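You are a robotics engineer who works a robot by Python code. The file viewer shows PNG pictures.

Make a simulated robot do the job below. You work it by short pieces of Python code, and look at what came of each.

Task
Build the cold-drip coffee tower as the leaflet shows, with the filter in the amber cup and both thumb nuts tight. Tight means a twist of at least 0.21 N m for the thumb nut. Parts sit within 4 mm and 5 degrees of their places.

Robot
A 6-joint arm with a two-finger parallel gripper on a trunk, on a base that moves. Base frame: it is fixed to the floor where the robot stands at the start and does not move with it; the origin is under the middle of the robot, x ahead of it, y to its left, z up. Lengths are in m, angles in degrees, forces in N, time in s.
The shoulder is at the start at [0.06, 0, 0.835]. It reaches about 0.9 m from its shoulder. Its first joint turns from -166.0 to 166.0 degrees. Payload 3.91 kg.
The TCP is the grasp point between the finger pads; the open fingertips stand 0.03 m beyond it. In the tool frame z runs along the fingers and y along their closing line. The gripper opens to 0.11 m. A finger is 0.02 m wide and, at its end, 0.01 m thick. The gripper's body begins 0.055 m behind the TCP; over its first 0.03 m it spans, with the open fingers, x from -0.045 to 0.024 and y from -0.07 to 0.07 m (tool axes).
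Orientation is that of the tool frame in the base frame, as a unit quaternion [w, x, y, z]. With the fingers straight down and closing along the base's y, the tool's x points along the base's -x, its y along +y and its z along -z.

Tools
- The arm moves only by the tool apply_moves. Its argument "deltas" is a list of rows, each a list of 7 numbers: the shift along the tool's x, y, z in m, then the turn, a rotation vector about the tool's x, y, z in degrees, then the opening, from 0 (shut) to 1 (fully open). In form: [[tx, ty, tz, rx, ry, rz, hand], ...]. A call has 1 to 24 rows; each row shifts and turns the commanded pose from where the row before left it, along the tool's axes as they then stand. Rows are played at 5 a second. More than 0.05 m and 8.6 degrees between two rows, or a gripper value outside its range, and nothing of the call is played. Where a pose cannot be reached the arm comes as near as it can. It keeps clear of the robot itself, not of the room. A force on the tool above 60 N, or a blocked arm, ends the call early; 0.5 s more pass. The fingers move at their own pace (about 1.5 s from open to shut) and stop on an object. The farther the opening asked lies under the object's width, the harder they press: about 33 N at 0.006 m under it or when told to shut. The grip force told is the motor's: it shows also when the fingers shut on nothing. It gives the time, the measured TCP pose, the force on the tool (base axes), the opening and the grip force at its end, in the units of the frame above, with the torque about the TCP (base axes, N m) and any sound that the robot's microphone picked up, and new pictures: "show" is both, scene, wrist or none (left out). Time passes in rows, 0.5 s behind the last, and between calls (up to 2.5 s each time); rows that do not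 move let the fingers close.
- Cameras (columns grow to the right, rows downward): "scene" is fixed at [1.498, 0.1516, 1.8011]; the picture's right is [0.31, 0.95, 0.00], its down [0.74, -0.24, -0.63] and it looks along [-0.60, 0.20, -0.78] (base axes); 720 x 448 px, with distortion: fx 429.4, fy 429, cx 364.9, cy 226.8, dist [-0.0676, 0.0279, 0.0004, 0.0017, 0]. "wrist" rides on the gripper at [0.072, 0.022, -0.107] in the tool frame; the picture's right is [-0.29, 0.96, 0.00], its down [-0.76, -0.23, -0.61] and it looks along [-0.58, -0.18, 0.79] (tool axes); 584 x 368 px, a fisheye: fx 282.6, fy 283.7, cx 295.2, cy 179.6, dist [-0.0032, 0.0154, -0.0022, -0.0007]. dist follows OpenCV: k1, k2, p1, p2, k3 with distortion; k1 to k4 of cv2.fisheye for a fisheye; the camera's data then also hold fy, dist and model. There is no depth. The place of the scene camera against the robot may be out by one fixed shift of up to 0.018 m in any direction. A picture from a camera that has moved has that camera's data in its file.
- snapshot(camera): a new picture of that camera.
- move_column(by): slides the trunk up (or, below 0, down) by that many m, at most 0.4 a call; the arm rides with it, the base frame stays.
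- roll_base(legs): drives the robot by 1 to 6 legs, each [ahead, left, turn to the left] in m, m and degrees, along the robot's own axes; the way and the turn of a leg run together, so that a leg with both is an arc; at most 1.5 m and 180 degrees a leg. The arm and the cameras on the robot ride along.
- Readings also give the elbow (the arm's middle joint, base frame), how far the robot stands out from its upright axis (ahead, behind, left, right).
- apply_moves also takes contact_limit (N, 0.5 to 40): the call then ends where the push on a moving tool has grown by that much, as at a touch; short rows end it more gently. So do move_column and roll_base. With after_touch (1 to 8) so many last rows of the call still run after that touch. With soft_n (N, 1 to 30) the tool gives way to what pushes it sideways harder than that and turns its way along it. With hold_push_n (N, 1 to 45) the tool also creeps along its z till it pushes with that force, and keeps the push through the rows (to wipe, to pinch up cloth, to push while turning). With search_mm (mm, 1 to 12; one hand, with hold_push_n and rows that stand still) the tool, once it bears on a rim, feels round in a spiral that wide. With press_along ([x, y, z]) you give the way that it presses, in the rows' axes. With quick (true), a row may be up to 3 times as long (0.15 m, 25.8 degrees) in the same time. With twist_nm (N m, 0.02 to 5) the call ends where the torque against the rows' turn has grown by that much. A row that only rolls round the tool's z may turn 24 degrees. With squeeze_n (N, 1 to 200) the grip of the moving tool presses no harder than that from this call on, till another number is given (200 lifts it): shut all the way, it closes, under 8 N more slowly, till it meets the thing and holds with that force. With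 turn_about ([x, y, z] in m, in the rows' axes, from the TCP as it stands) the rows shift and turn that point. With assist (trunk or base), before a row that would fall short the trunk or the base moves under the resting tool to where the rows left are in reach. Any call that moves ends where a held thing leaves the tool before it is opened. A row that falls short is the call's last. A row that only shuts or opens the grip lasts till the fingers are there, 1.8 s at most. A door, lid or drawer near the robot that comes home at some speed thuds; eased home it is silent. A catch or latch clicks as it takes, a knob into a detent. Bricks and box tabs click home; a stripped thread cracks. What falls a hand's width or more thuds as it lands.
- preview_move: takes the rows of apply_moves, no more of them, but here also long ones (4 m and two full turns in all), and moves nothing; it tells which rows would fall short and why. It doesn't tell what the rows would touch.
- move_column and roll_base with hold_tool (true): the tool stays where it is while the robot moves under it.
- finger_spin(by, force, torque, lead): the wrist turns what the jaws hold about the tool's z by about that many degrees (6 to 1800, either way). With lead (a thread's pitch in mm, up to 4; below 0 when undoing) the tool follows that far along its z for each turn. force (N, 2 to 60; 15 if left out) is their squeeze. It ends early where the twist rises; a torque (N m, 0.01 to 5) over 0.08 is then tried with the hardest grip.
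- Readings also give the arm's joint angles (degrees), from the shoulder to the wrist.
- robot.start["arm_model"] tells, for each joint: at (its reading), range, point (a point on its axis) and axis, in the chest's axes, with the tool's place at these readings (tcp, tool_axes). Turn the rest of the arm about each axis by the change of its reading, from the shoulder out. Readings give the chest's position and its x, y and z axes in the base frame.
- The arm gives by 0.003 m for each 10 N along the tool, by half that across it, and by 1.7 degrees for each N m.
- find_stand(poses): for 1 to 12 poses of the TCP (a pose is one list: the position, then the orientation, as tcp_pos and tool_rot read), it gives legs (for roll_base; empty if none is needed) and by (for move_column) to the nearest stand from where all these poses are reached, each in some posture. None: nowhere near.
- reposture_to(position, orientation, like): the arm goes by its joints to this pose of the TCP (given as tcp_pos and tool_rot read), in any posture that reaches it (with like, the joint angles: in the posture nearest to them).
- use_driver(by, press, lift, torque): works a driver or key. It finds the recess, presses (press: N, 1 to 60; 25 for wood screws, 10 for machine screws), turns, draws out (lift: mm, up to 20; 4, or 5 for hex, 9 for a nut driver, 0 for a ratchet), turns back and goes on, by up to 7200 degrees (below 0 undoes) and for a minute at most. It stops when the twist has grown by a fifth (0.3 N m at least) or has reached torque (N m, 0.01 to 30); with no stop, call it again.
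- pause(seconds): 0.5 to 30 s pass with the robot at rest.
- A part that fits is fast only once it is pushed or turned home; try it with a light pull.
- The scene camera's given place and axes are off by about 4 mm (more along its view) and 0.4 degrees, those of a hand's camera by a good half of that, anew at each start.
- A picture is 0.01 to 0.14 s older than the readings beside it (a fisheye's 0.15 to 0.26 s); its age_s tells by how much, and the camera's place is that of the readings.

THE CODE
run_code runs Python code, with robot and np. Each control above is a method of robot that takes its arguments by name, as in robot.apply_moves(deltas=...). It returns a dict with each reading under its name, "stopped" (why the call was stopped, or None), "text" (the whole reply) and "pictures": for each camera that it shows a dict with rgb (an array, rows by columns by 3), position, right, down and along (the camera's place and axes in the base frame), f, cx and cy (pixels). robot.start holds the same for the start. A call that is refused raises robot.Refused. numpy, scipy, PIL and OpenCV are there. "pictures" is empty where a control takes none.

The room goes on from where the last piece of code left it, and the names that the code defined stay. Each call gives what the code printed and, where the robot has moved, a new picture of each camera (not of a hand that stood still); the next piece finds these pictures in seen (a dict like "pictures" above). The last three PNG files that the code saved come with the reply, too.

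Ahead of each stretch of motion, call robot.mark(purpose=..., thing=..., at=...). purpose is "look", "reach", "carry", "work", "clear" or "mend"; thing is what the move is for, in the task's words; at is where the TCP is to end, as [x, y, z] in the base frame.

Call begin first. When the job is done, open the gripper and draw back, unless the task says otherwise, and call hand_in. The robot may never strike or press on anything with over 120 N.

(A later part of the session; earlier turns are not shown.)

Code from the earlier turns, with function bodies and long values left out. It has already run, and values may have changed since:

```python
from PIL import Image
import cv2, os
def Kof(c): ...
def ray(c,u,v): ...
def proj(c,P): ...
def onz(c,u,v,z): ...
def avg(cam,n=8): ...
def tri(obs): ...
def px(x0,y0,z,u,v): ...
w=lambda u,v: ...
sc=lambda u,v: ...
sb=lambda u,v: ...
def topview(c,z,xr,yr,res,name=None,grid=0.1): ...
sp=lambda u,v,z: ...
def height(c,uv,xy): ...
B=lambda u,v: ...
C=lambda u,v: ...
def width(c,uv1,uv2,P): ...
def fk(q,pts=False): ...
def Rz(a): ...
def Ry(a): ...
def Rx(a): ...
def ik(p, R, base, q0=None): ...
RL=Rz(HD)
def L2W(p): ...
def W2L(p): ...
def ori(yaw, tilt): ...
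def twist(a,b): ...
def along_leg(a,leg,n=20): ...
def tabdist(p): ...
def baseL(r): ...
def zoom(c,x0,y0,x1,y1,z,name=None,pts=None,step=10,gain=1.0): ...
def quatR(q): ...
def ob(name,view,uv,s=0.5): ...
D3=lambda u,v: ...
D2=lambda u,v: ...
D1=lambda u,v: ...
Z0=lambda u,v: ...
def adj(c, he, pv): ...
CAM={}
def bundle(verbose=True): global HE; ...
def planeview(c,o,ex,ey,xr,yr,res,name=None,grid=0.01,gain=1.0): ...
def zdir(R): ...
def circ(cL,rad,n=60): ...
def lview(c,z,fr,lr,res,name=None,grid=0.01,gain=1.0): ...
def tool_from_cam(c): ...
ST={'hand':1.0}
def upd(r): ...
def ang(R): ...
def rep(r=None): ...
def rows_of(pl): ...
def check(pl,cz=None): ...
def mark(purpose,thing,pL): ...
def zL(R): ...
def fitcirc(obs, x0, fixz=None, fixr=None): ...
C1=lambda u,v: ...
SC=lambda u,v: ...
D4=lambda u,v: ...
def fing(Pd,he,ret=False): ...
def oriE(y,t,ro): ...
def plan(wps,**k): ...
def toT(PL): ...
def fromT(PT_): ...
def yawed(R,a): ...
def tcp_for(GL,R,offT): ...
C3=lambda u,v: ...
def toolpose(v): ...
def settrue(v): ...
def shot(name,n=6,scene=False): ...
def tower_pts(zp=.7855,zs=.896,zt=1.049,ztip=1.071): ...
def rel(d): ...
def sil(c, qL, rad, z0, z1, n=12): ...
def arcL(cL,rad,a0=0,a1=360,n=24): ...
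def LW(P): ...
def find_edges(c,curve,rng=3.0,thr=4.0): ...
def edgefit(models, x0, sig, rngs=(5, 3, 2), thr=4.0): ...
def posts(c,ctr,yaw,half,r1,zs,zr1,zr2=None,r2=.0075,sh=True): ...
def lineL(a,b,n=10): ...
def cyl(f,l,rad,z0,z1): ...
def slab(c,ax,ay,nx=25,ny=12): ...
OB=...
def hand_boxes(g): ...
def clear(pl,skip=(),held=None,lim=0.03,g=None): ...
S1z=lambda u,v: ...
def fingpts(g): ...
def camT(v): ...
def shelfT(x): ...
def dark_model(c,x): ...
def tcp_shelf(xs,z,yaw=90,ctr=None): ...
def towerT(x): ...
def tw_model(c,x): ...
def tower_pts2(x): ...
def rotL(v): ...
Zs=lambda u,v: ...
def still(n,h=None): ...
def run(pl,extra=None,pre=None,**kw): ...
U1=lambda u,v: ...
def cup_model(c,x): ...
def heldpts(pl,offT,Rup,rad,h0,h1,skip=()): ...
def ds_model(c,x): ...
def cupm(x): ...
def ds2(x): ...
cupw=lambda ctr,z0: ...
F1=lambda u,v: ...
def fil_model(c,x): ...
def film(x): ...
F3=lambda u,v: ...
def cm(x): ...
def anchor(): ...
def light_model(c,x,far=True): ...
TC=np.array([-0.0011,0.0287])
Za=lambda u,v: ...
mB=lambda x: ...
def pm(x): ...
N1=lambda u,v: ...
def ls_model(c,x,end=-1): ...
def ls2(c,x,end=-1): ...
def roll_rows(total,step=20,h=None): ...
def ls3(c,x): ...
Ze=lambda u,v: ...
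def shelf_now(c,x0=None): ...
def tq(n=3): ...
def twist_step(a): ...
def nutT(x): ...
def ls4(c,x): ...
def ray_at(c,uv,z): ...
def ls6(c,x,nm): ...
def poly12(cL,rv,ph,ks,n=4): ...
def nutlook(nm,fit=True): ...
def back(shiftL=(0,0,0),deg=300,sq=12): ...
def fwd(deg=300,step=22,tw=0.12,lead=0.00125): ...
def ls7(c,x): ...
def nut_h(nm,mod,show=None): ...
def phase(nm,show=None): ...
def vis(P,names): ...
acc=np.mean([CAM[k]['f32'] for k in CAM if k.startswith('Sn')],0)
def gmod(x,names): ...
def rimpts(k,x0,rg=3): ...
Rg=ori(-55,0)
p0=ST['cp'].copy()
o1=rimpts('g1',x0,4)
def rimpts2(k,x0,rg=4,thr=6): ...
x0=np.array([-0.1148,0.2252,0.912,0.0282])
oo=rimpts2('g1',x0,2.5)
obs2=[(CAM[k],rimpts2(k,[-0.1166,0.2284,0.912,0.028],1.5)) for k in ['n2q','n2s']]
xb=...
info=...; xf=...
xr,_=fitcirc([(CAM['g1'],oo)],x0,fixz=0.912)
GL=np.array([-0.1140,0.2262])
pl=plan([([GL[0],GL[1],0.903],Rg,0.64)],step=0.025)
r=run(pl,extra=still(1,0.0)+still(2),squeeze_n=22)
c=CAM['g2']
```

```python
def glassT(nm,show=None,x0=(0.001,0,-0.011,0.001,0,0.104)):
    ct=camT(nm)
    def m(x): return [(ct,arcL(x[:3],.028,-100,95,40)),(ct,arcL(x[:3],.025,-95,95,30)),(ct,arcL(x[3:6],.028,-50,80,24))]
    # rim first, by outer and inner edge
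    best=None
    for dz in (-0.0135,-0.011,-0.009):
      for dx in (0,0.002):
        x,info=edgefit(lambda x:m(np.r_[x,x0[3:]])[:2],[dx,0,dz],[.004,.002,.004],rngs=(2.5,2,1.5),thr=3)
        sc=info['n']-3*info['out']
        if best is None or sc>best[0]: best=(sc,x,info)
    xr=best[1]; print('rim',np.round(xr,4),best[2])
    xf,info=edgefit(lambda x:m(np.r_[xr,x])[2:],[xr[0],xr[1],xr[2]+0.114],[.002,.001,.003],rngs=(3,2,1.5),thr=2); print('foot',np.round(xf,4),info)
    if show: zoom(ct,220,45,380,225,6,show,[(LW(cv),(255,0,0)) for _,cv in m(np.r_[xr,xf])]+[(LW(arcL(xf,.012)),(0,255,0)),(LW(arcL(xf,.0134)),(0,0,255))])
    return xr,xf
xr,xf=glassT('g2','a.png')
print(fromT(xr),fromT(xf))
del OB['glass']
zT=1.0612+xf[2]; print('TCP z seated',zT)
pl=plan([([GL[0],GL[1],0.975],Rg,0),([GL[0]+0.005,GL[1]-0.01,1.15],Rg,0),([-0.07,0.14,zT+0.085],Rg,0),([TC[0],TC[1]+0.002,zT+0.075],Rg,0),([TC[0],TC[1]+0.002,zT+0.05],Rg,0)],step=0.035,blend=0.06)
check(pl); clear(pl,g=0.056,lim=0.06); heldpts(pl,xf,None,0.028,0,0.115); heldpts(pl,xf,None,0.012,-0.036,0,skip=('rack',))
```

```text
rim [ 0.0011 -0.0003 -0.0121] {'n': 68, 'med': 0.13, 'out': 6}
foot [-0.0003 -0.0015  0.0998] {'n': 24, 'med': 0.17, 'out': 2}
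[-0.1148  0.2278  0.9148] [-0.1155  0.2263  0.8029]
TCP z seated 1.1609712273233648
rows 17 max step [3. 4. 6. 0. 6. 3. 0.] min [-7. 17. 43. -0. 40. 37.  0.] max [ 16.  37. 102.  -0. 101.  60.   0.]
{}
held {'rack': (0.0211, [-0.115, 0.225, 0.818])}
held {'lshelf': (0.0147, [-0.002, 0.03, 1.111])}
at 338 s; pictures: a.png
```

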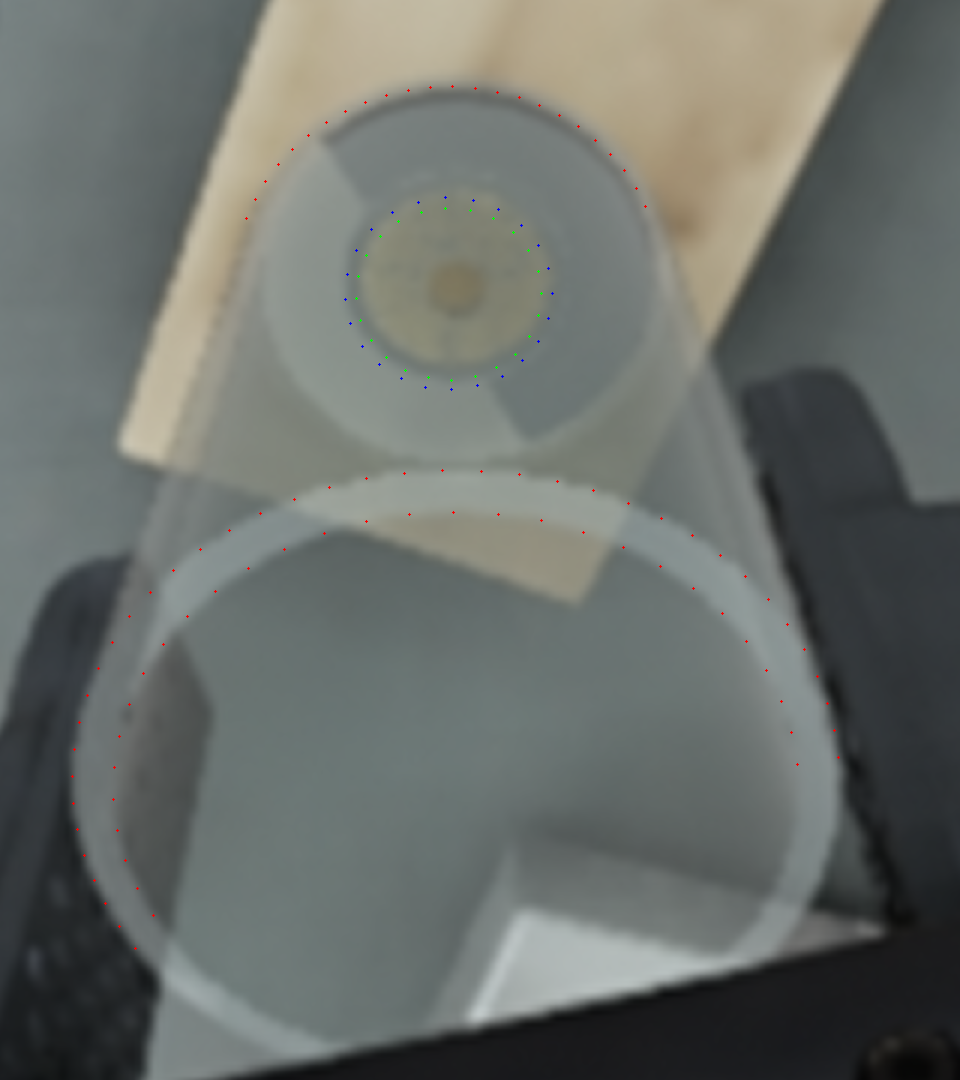

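```python
del_=None
gT=np.array([0.0008,-0.0005,0.1037]); zT=1.0612+gT[2]
H=np.array([-0.0015,0.0300]); tp=tcp_for([H[0],H[1],1.0612],Rg,gT); print(tp)
mark('carry','water glass',tp)
p0=ST['cp'].copy()
pl=plan([([p0[0],p0[1],0.975],Rg,0),([GL[0]+0.005,GL[1]-0.01,1.15],Rg,0),([-0.07,0.14,zT+0.085],Rg,0),([tp[0],tp[1],zT+0.078],Rg,0),([tp[0],tp[1],zT+0.052],Rg,0)],step=0.032,blend=0.06)
print(len(pl[1])); heldpts(pl,gT,None,0.012,-0.04,0,skip=('rack',))
r=run(pl,extra=still(3))
shot('g3',6,True)
c=CAM['g3']
_=zoom(c,200,0,420,200,5,'a.png',[(LW(arcL((H[0],H[1],1.0612),.0134,n=36)),(255,0,0)),(LW(arcL(fromT(gT),.012,n=36)),(0,255,0))])
```

```text
[-0.0006  0.0296  1.1649]
18
held {'nutA': (0.0279, [-0.028, 0.072, 1.142]), 'lshelf': (0.0127, [-0.002, 0.03, 1.113])}
t 343.3 stop None | L [-0.001  0.031  1.216] read [-0.0004  0.0314  1.2164] yaw/tilt/roll [-54.93  -0.29  -0.02] | F(L) [-0.2 -0.3 -1.2] T(L) [0.02 0.02 0.  ] w 0.0559 g 19.8 q [16.3, 35.7, 0.0, 46.1, 0.2, 98.4, 37.4] cz 1.0907
    {'mean force': [-0.21, 0.18, -2.04], "joints allow a turn about the tool's z of": [130.0, -210.0]}
   meas-cmd mm [-0.4  1.4 -0.9] deg(L) [0.22 0.19 0.07]
at 343 s; pictures: scene, wrist, a.png
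```

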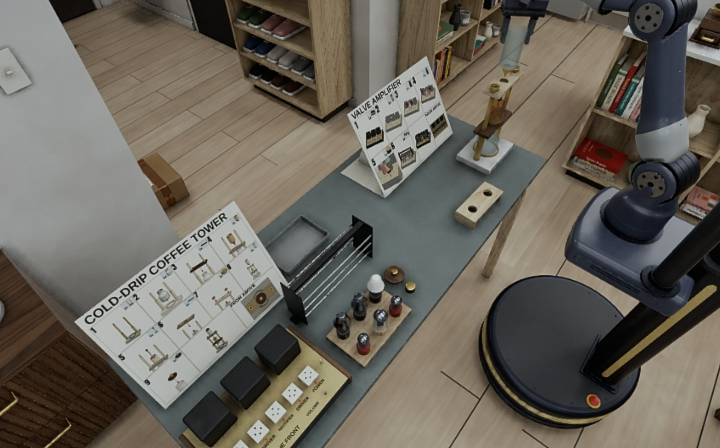

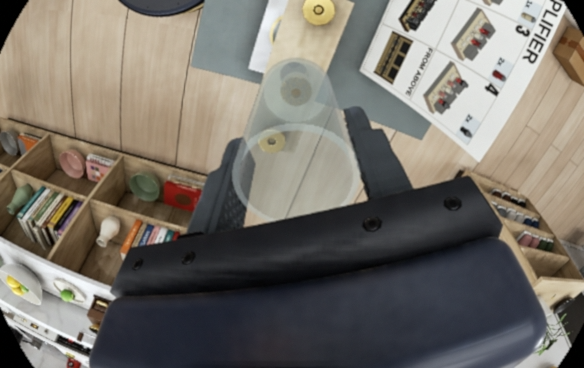

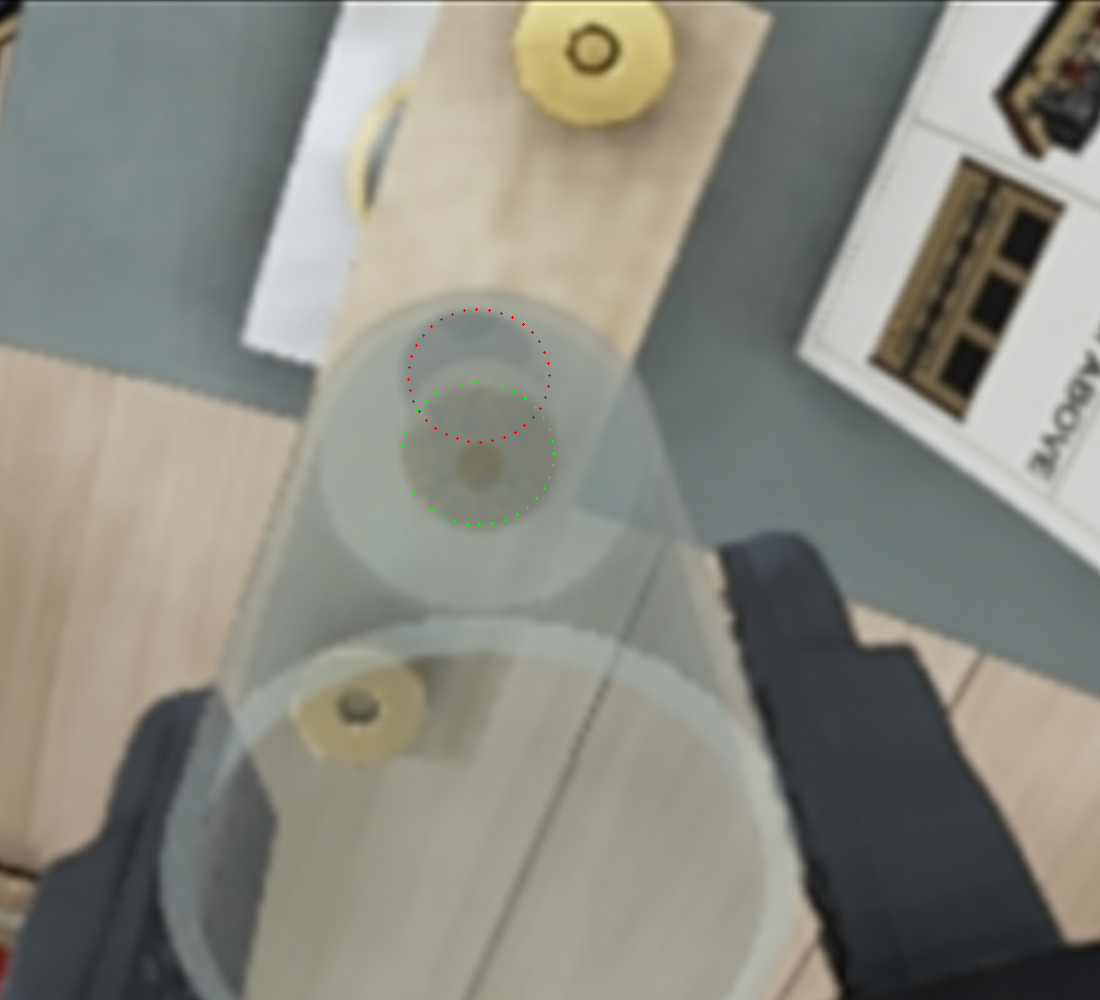

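```python
def ls8(c,x,full=True):
    T=towerT(x)
    o=[(c,T(lineL((-.028,.012,0),(-.028,.062,0),24))),(c,T(lineL((.028,.022,0),(.028,.08,0),24))),(c,T(arcL((-.0005,.0677,.015),.0138,170,370,24))),(c,T(arcL((0,-.068,.015),.0138,n=24)))]
    if full: o.append((c,T(arcL((0,0,0),.0134,40,200,16))))
    return o
def gl_look(nm,full=True):
    c=CAM[nm]
    x,info=edgefit(lambda x:ls8(c,x,full),[-0.0015,0.030,1.0612,-0.006],[.004,.004,.002,.01],rngs=(4,3,2,1.5),thr=2.0)
    cT=camT(nm)
    d,i2=edgefit(lambda y:[(cT,arcL((y[0],y[1],gT[2]),y[2],90,270,24))],[gT[0],gT[1],.012],[.002,.002,.0005],rngs=(2,1.5),thr=2)
    Rc=np.stack([c['right'],c['down'],c['along']],1); Rt=np.stack([RL.T@cT['right'],RL.T@cT['down'],RL.T@cT['along']],1)
    gb=W2L(c['position']+Rc@Rt.T@(np.array([d[0],d[1],gT[2]])-W2L(cT['position'])))
    print(nm,np.round(x,4),info,'disc',np.round(d,4),i2,'hole-foot mm',np.round((x[:3]-gb)*1e3,1))
    im=zoom(c,240,0,365,165,7,None,[(LW(cv),(255,0,0)) for _,cv in ls8(c,x)]+[(LW(arcL(gb,.012,n=36)),(0,255,0))])
    g=zoom(c,265,50,325,115,12).astype(np.float32); g=np.clip((g-g.mean((0,1)))*4+128,0,255).astype(np.uint8)
    pad=np.zeros((im.shape[0],g.shape[1],3),np.uint8); pad[:g.shape[0]]=g
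    Image.fromarray(np.hstack([im,pad])).save('a.png')
    return x,gb
x,gb=gl_look('g3',False); x,gb=gl_look('g3')
xr,xf=glassT('g3')
```

```text
g3 [-0.0035  0.0297  1.0614 -0.0162] {'n': 93, 'med': 0.28, 'out': 7} disc [-0.0002 -0.0001  0.0121] {'n': 24, 'med': 0.05, 'out': 0} hole-foot mm [ -2.2  -1.5 -51. ]
g3 [-0.0032  0.0296  1.0612 -0.012 ] {'n': 110, 'med': 0.25, 'out': 9} disc [-0.0002 -0.0001  0.0121] {'n': 24, 'med': 0.05, 'out': 0} hole-foot mm [ -1.9  -1.7 -51.2]
rim [ 0.001  -0.0002 -0.0122] {'n': 69, 'med': 0.16, 'out': 2}
foot [ 0.0004 -0.0002  0.1012] {'n': 24, 'med': 0.07, 'out': 1}
at 343 s; pictures: a.png
```

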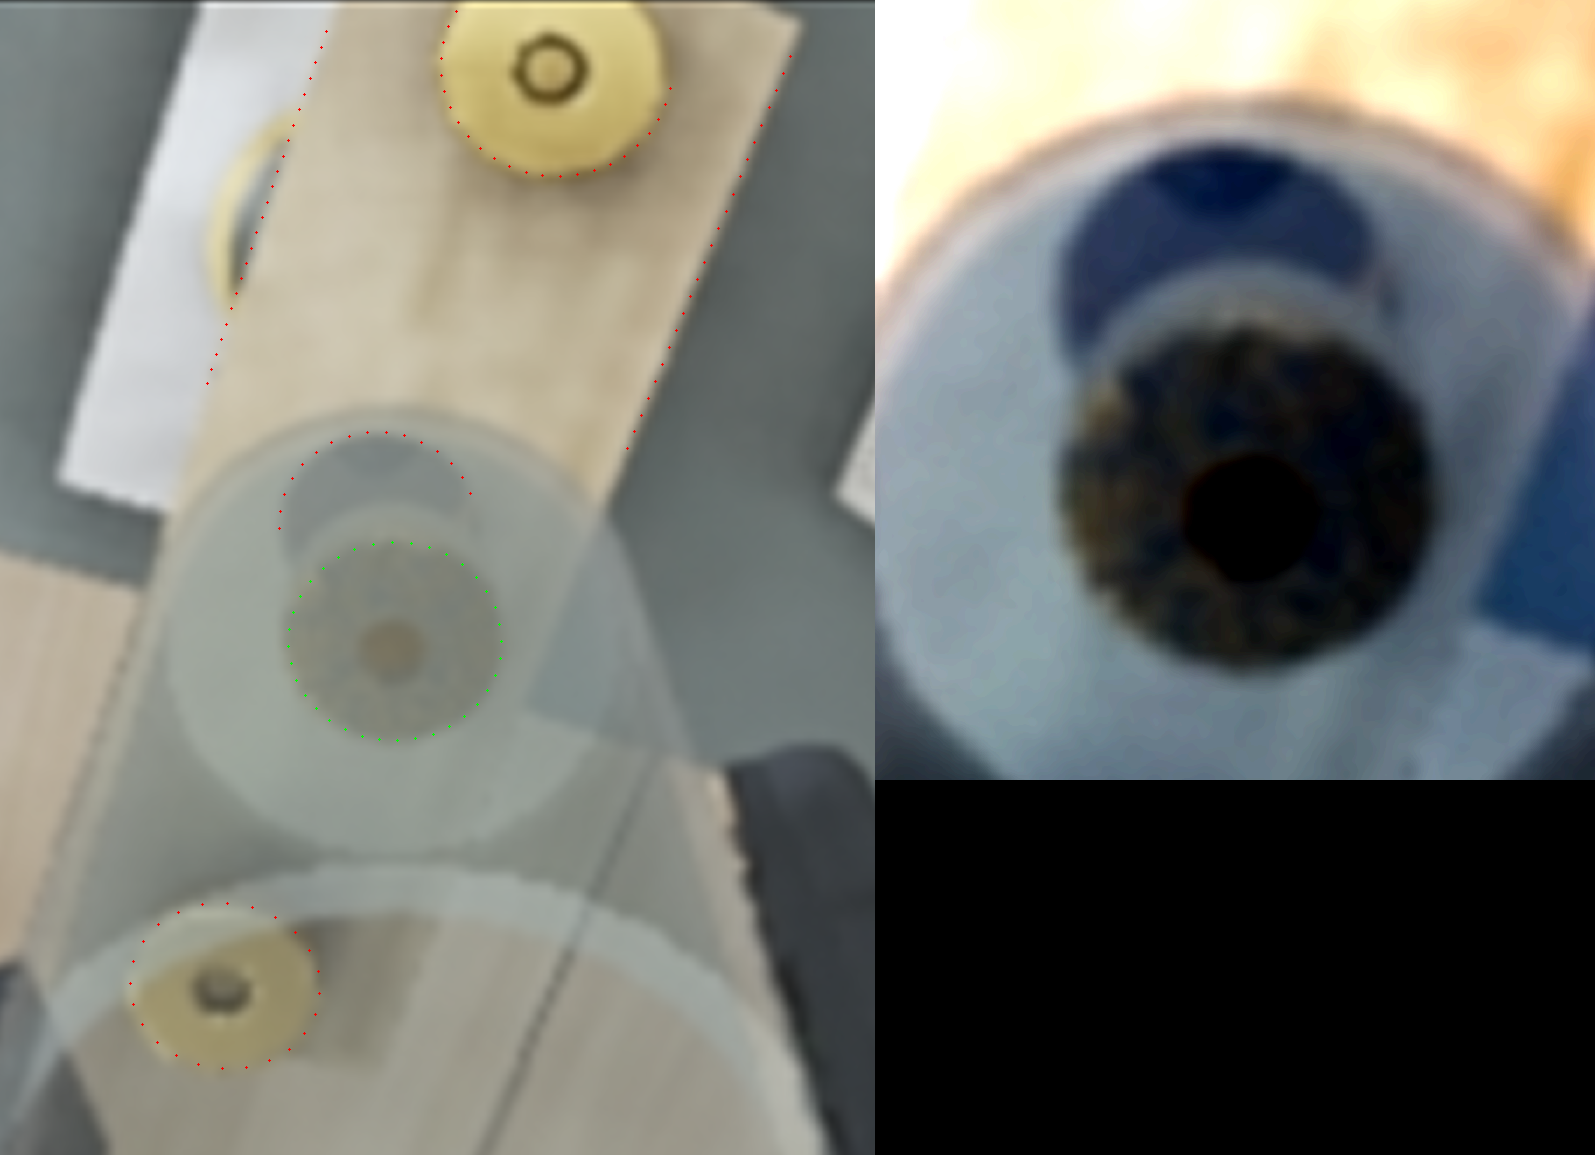

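```python
p0=ST['cp'].copy(); d=np.array([-0.0017,-0.0020,0])
mark('carry','water glass',p0+d+[0,0,-0.052])
pl=plan([(p0+d+[0,0,-0.010],ST['cR'],0),(p0+d+[0,0,-0.056],ST['cR'],0)],step=0.004,blend=0.004)
print(len(pl[1]))
r=run(pl,contact_limit=4.5)
print('foot',fromT(gT))
shot('g4',6,True)
x,gb=gl_look('g4',False)
```

```text
16
t 347.1 stop stopped in row 16: the force on the tool changed by as much as was asked; the commanded pose now lies on the row's line, as far along as the tool got | L [-0.003   0.0287  1.1645] read [-0.0013  0.0274  1.1642] yaw/tilt/roll [-54.97  -0.2    0.01] | F(L) [ 0.3 -0.4 -0.5] T(L) [-0.07 -0.06  0.03] w 0.0559 g 19.9 q [16.6, 35.7, 0.0, 54.8, 0.2, 89.4, 37.1] cz 1.0906
    {"joints allow a turn about the tool's z of": [130.0, -210.0], 'stopped in row 16': "the force on the tool changed by as much as was asked; the commanded pose now lies on the row's line, as far along as the tool got"}
   meas-cmd mm [0. 0. 0.] deg(L) [0.17 0.11 0.03]
foot [-0.004   0.0294  1.0609]
g4 [-0.0031  0.029   1.0624 -0.0113] {'n': 95, 'med': 0.28, 'out': 6} disc [ 0.0009 -0.0013  0.013 ] {'n': 20, 'med': 0.28, 'out': 0} hole-foot mm [ 1.7 -0.1  1.6]
at 347 s; pictures: scene, wrist, a.png
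```

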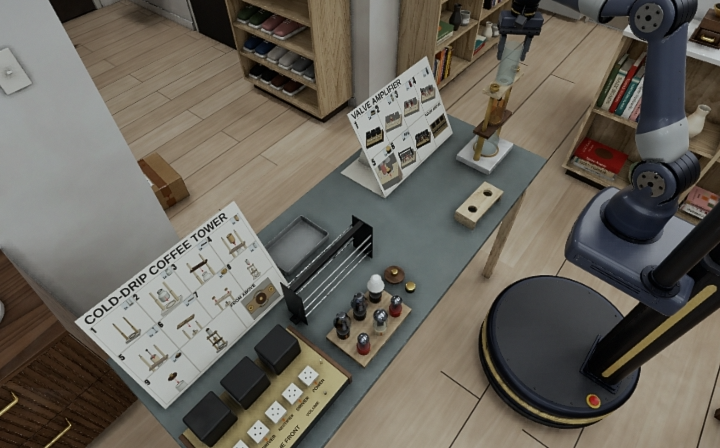

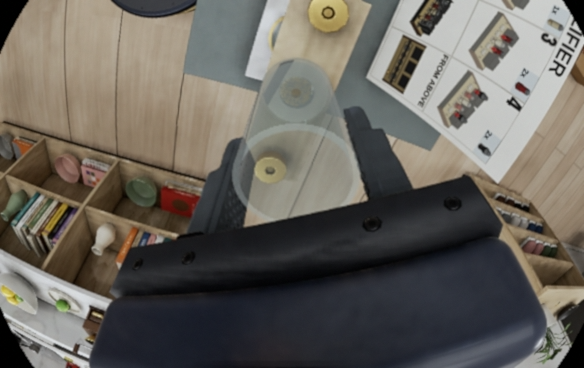

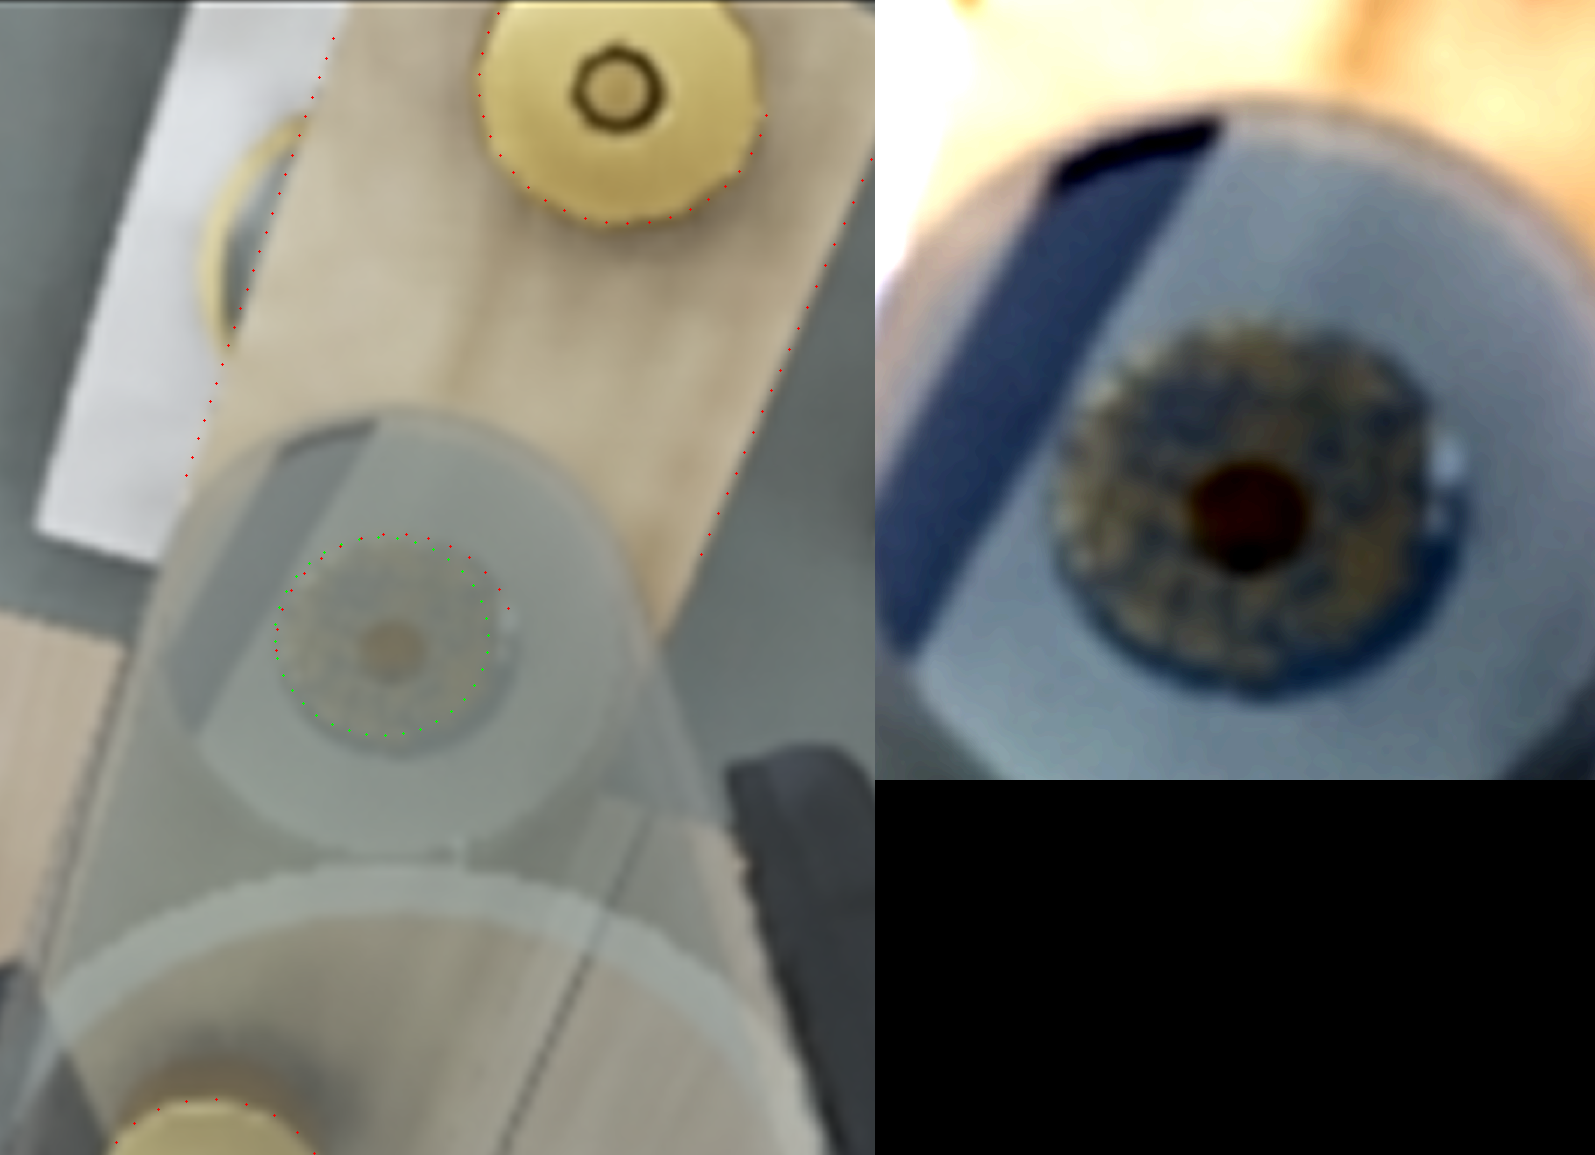

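```python
ims=[]
for k in ['n1a','n2a','n2b']:
    c=CAM[k]; u,v=proj(c,L2W([-0.0505,0.6432,0.775])[None])[0]
    ims.append(zoom(c,int(u)-60,int(v)-60,int(u)+60,int(v)+60,5,None,[(LW(arcL((-0.0505,0.6432,0.774),.029,n=36)),(255,0,0)),(LW(arcL((-0.0505,0.6432,0.7895),.008,n=20)),(0,255,0))],gain=1.3))
    print(k,np.round(W2L(c['position']),3),int(u),int(v))
Image.fromarray(np.hstack(ims)).save('a.png')
c=dict(CAM['Sn2s']); c['f32']=acc
_=zoom(c,330,200,430,330,9,'b.png',[(LW(OB['valve'][::7]),(255,0,0)),(LW(OB['cage'][::11]),(0,255,0))],gain=1.3)
ims=[zoom(CAM[k],400,0,584,260,4,None,[(LW(OB['valve'][::5]),(255,0,0)),(LW(OB['cage'][::5]),(0,255,0))]) for k in ('n2a','n2b')]
Image.fromarray(np.hstack(ims)).save('c.png')
```

```text
n1a [-0.039  0.476  0.938] 533 49
n2a [-0.052  0.518  0.945] 454 97
n2b [-0.065  0.518  0.898] 475 144
at 347 s; pictures: a.png, b.png, c.png
```

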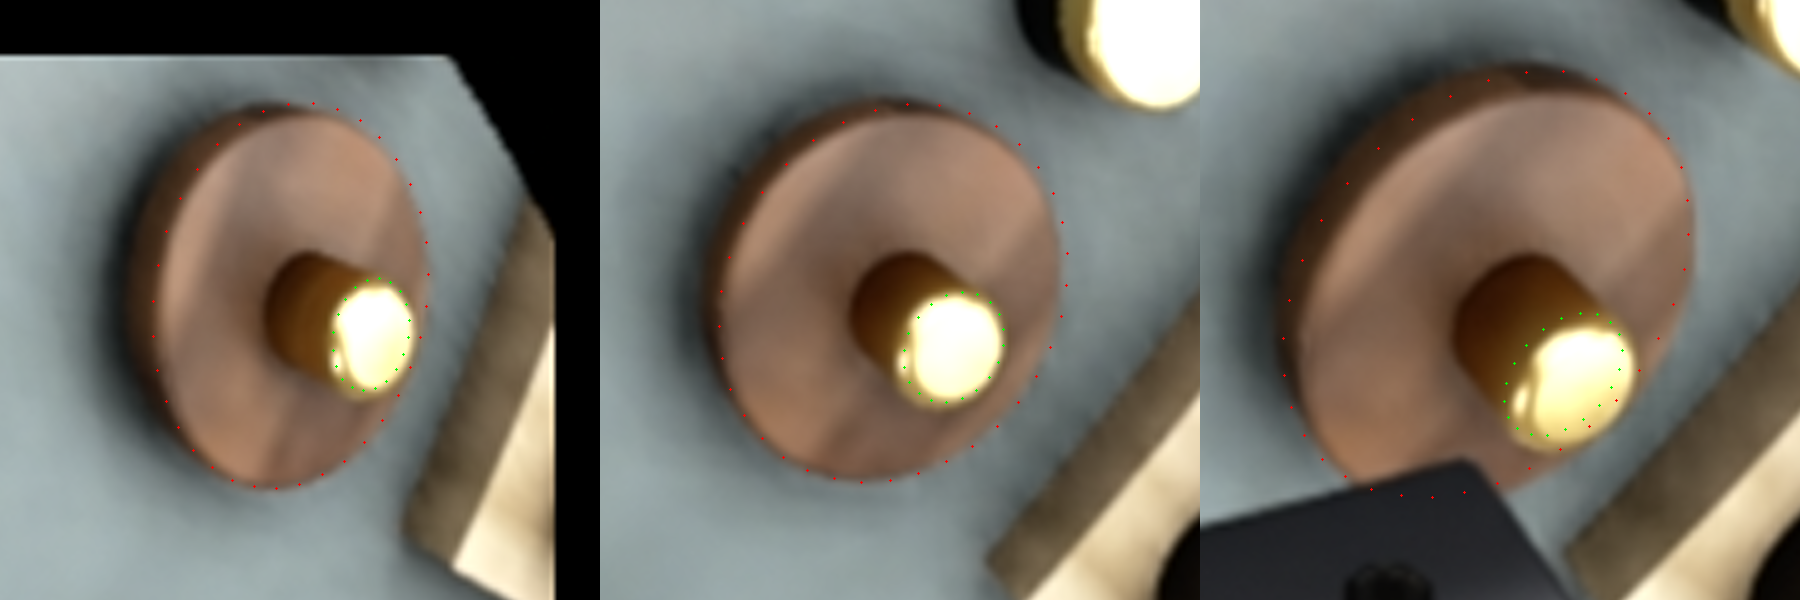

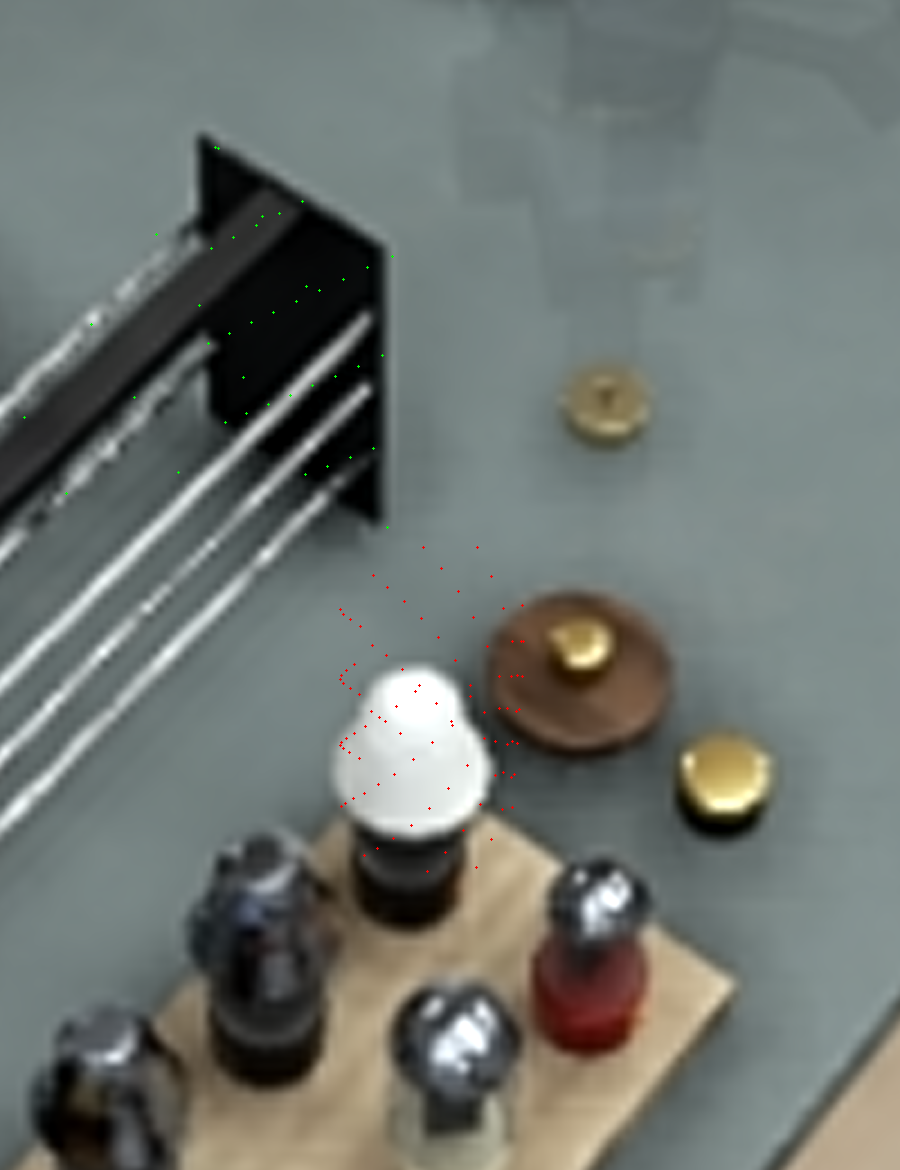

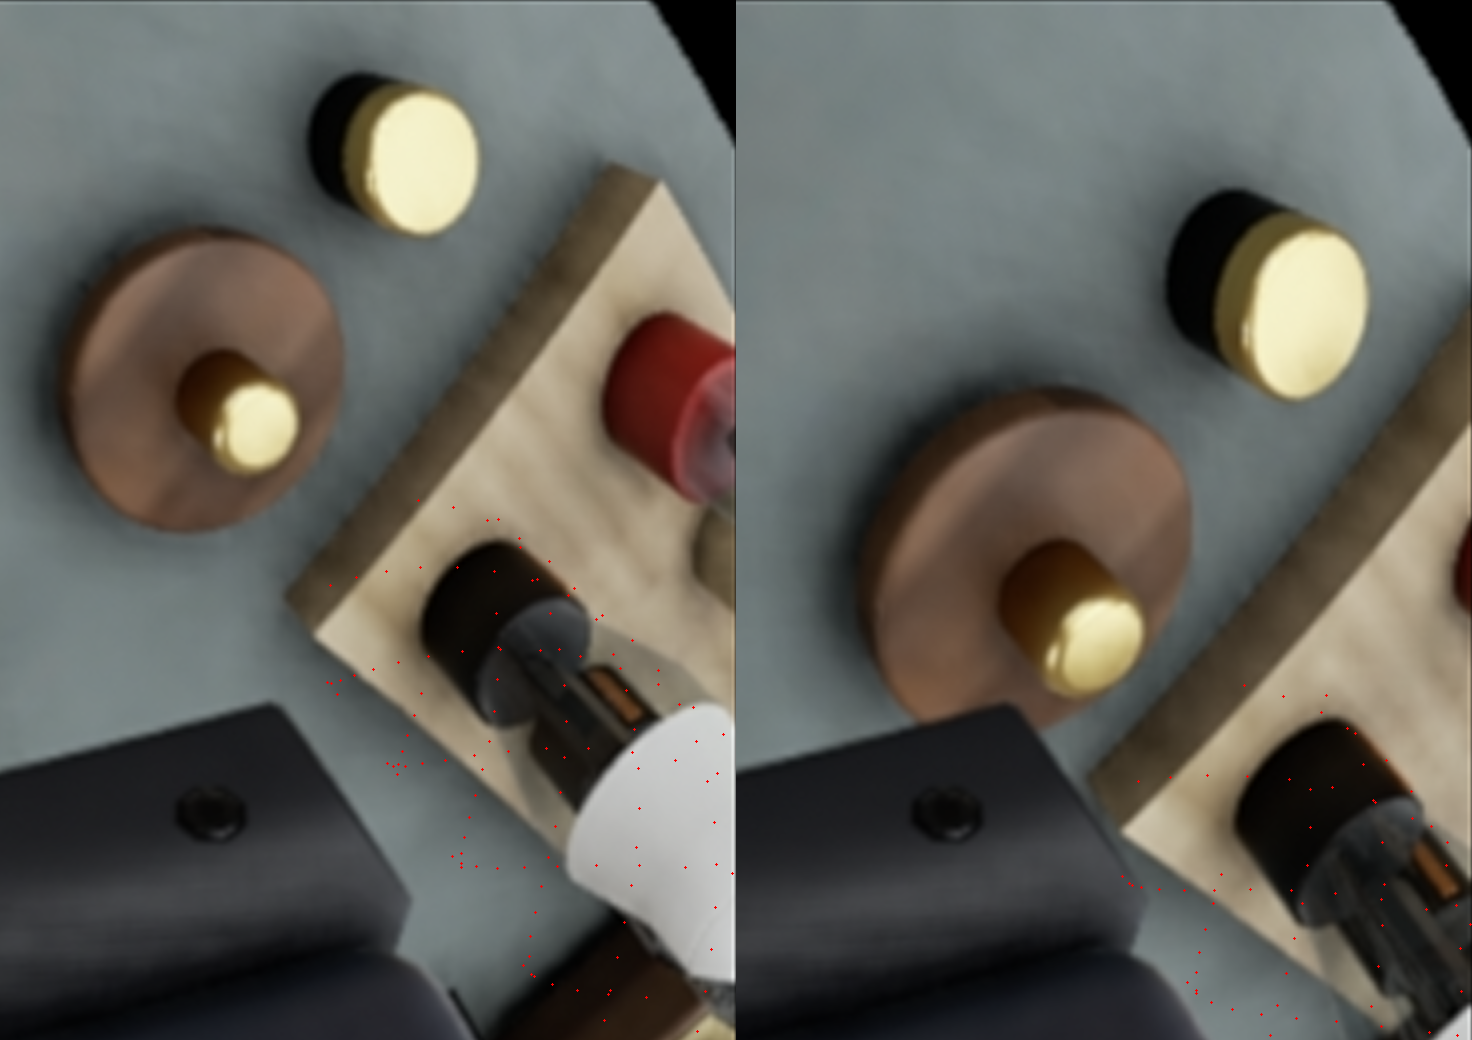

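```python
def lidm(x,names):
    o=[]
    for k in names:
        c=CAM[k]; cp=W2L(c['position']); az=np.degrees(np.arctan2(cp[1]-x[1],cp[0]-x[0]))
        o+=[(c,arcL((x[0],x[1],x[2]),x[3],n=40)),(c,arcL((x[0],x[1],x[4]),x[3],az-60,az+60,14)),(c,arcL((x[0],x[1],x[2]),x[6],az-70,az+70,12)),(c,arcL((x[0],x[1],x[5]),x[6],az+110,az+250,12))]
    return o
for names in (['n1a','n2a'],['n2a','n2b'],['n1a','n2a','n2b']):
    xl,info=edgefit(lambda x:lidm(x,names),[-0.0505,0.6435,0.774,0.028,0.768,0.790,0.008],[.003,.003,.003,.002,.003,.003,.001],rngs=(3,2,1.5)); print(np.round(xl,4),info)
OB['red']=cyl(-0.108,0.722,.017,0.77,0.855); OB['knob']=cyl(-0.108,0.668,.015,0.76,0.782)
OB['glassT']=cyl(-0.003,0.029,.028,1.062,1.177)
LP=np.array([-0.0505,0.6437])
for yaw,tilt in [(-55,0),(-75,0),(-90,0),(-65,-15),(-75,-12),(-75,-18),(-90,-15),(-105,-15),(60,20),(90,20)]:
    R=ori(yaw,tilt); tp=tcp_for([LP[0],LP[1],0.784],R,np.array([0,0,0.021]))
    pl=plan([(tp+[0,0,0.0],R,0.3)],p0=tp+[0,0,0.05],R0=R,h0=0.3)
    print(yaw,tilt,np.round(tp,4),end=' '); clear(pl,skip=('lid',),lim=0.035)
```

```text
[-0.0497  0.641   0.777   0.0278  0.7688  0.7916  0.0082] {'n': 153, 'med': 0.24, 'out': 7}
[-0.0506  0.6365  0.7831  0.0266  0.7756  0.7976  0.0075] {'n': 146, 'med': 0.42, 'out': 16}
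[-0.0497  0.6402  0.7782  0.0275  0.7697  0.7925  0.0082] {'n': 206, 'med': 0.36, 'out': 25}
-55 0 [-0.0505  0.6437  0.805 ] {'cage': (0.0141, 'rail', [-0.05, 0.644, 0.847]), 'valve': (0.0033, 'rail', [-0.05, 0.644, 0.805]), 'knob': (0.0285, 't-', [-0.05, 0.644, 0.805])}
-75 0 [-0.0505  0.6437  0.805 ] {'cage': (0.0123, 'rail', [-0.05, 0.644, 0.805]), 'valve': (0.01, 'cam', [-0.05, 0.644, 0.805]), 'knob': (0.0214, 't-', [-0.05, 0.644, 0.813])}
-90 0 [-0.0505  0.6437  0.805 ] {'cage': (0.0155, 'rail', [-0.05, 0.644, 0.805]), 'valve': (0.01, 'cam', [-0.05, 0.644, 0.805]), 'knob': (0.0192, 't-', [-0.05, 0.644, 0.805])}
-65 -15 [-0.0482  0.6388  0.8043] {'cage': (0.0017, 'rail', [-0.048, 0.639, 0.804]), 'valve': (0.0229, 'cam', [-0.048, 0.639, 0.804]), 'knob': (0.0227, 't-', [-0.048, 0.639, 0.804])}
-75 -12 [-0.0494  0.6395  0.8045] {'cage': (0.009, 'rail', [-0.049, 0.639, 0.846]), 'valve': (0.0208, 'cam', [-0.049, 0.639, 0.805]), 'knob': (0.0202, 't-', [-0.049, 0.639, 0.805])}
-75 -18 [-0.0488  0.6374  0.804 ] {'cage': (0.009, 'rail', [-0.049, 0.637, 0.846]), 'valve': (0.0278, 'cam', [-0.049, 0.637, 0.804]), 'knob': (0.0199, 't-', [-0.049, 0.637, 0.804])}
-90 -15 [-0.0505  0.6383  0.8043] {'cage': (0.0155, 'rail', [-0.05, 0.638, 0.804]), 'valve': (0.0252, 'cam', [-0.05, 0.638, 0.804]), 'knob': (0.0184, 't-', [-0.05, 0.638, 0.804])}
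-105 -15 [-0.0519  0.6385  0.8043] {'cage': (0.0163, 'rail', [-0.052, 0.638, 0.804]), 'valve': (0.0263, 'cam', [-0.052, 0.638, 0.804]), 'knob': (0.0204, 't-', [-0.052, 0.638, 0.804])}
60 20 [-0.0541  0.6375  0.8037] {'cage': (0.0334, 'rail', [-0.054, 0.637, 0.845]), 'valve': (0.0186, 'bcam', [-0.054, 0.637, 0.812]), 'red': (0.0277, 'rail', [-0.054, 0.637, 0.804]), 'knob': (0.0207, 't+', [-0.054, 0.637, 0.804])}
90 20 [-0.0505  0.6365  0.8037] {'cage': (0.0155, 'rail', [-0.05, 0.637, 0.804]), 'valve': (0.0244, 'bcam', [-0.05, 0.637, 0.812]), 'knob': (0.0183, 't+', [-0.05, 0.637, 0.804])}
at 347 s; pictures: none, as the robot has not moved
```

```python
LP=np.array([-0.0502,0.6420]); Rl=ori(-100,-15); kT=np.array([0,0,0.0235])
tpl=tcp_for([LP[0],LP[1],0.7865],Rl,kT); print(tpl)
p0=ST['cp'].copy()
hov=tpl+[0,0,0.05]
pl=plan([(p0+[0,0,0.078],ST['cR'],0.72),([-0.03,0.20,1.225],ori(-70,-4),0.55),([hov[0],hov[1]-0.03,0.97],Rl,0.32),(hov,Rl,0.32)],h0=0.70,step=0.045,blend=0.10)
Q=check(pl); clear(pl,lim=0.04)
tpg=tcp_for([-0.003,0.029,1.177+0.0175],Rl,kT); print(tpg)
pl2=plan([(tpl,Rl,0.3),(tpl+[0,-0.005,0.12],Rl,0),([-0.03,0.25,1.25],Rl,0),(tpg+[0,0,0.05],Rl,0),(tpg,Rl,0)],p0=hov,R0=Rl,h0=0.3,step=0.045)
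Q=check(((p0,ST['R']),pl[1]+pl2[1])); print(np.round(Q[-6:],1))
```

```text
[-0.0513  0.636   0.8092]
rows 20 max step [5. 5. 6. 1. 6. 8. 0.] min [-43.  28.  45.  -0.  47.  37.   0.] max [ 16.  67.  70.  13. 101. 134.   0.]
{'cage': (0.0213, 'rail', [-0.051, 0.636, 0.859]), 'valve': (0.0364, 't-', [-0.051, 0.636, 0.859]), 'lid': (0.0376, 't-', [-0.051, 0.636, 0.859]), 'glassT': (0.0107, 't+', [-0.003, 0.029, 1.184])}
[-0.0041  0.023   1.2172]
rows 42 max step [5. 5. 7. 1. 6. 8. 0.] min [-43.  25.  36.  -0.  45.  37.   0.] max [ 23.  69.  71.  15. 109. 134.   0.]
[[  7.2  28.   52.3  15.2  99.1  93.8   0. ]
 [ 12.1  30.4  48.1  15.3 102.   89.5   0. ]
 [ 16.8  33.7  42.6  15.4 105.4  85.6   0. ]
 [ 21.1  37.9  35.5  15.5 109.2  82.2   0. ]
 [ 22.6  38.7  39.2  15.  105.4  79.5   0. ]
 [ 22.6  38.3  43.2  14.8 101.9  78.5   0. ]]
at 347 s; pictures: none, as the robot has not moved
```

```python
mark('clear','water glass',p0+[0,0,0.07])
r=run(None,extra=still(1,0.70))
shot('g5',4,False)
mark('reach','lid',tpl)
pl=plan([(p0+[0,0,0.092],ST['cR'],0.72),([-0.03,0.20,1.235],ori(-70,-4),0.55),([hov[0],hov[1]-0.03,0.97],Rl,0.32),(hov,Rl,0.32)],h0=0.70,step=0.045,blend=0.10)
if abs(ST['r']['force'][2])<3:
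    r=run(pl,extra=still(2))
    shot('k1',6,True)
    c=CAM['k1']
    _=zoom(c,220,30,380,190,6,'a.png',[(LW(arcL((LP[0],LP[1],0.776),.028,n=36)),(255,0,0)),(LW(arcL((LP[0],LP[1],0.791),.008,n=20)),(0,255,0))])
    _=zoom(CAM['Sk1'],450,0,560,190,6,'b.png')
```

```text
t 347.6 stop None | L [-0.0029  0.0285  1.1647] read [-0.0021  0.03    1.1644] yaw/tilt/roll [-54.83  -0.22  -0.  ] | F(L) [-0.3  0.5 -1.3] T(L) [-0.02  0.01  0.02] w 0.077 g 0.0 q [16.6, 35.7, 0.0, 54.9, 0.2, 89.5, 37.1] cz 1.0907
    {'mean force': [-0.5, -0.38, -0.39], "joints allow a turn about the tool's z of": [130.0, -210.0]}
   meas-cmd mm [ 0.  -0.2  0.2] deg(L) [0.18 0.13 0.17]
t 353.1 stop None | L [-0.0519  0.6385  0.8599] read [-0.0511  0.6377  0.859 ] yaw/tilt/roll [-99.96 -15.22  -0.21] | F(L) [-0.1  0.6 -0.4] T(L) [ 0.04  0.04 -0.03] w 0.0353 g 0.1 q [-43.1, 66.6, 0.0, 55.3, 13.2, 46.8, 133.6] cz 1.0903
    {'mean force': [0.21, 0.05, -0.17], "joints allow a turn about the tool's z of": [40.0, -300.0]}
   meas-cmd mm [-0.6  2.5  0.7] deg(L) [0.25 0.16 0.1 ]
at 353 s; pictures: scene, wrist, a.png, b.png
```

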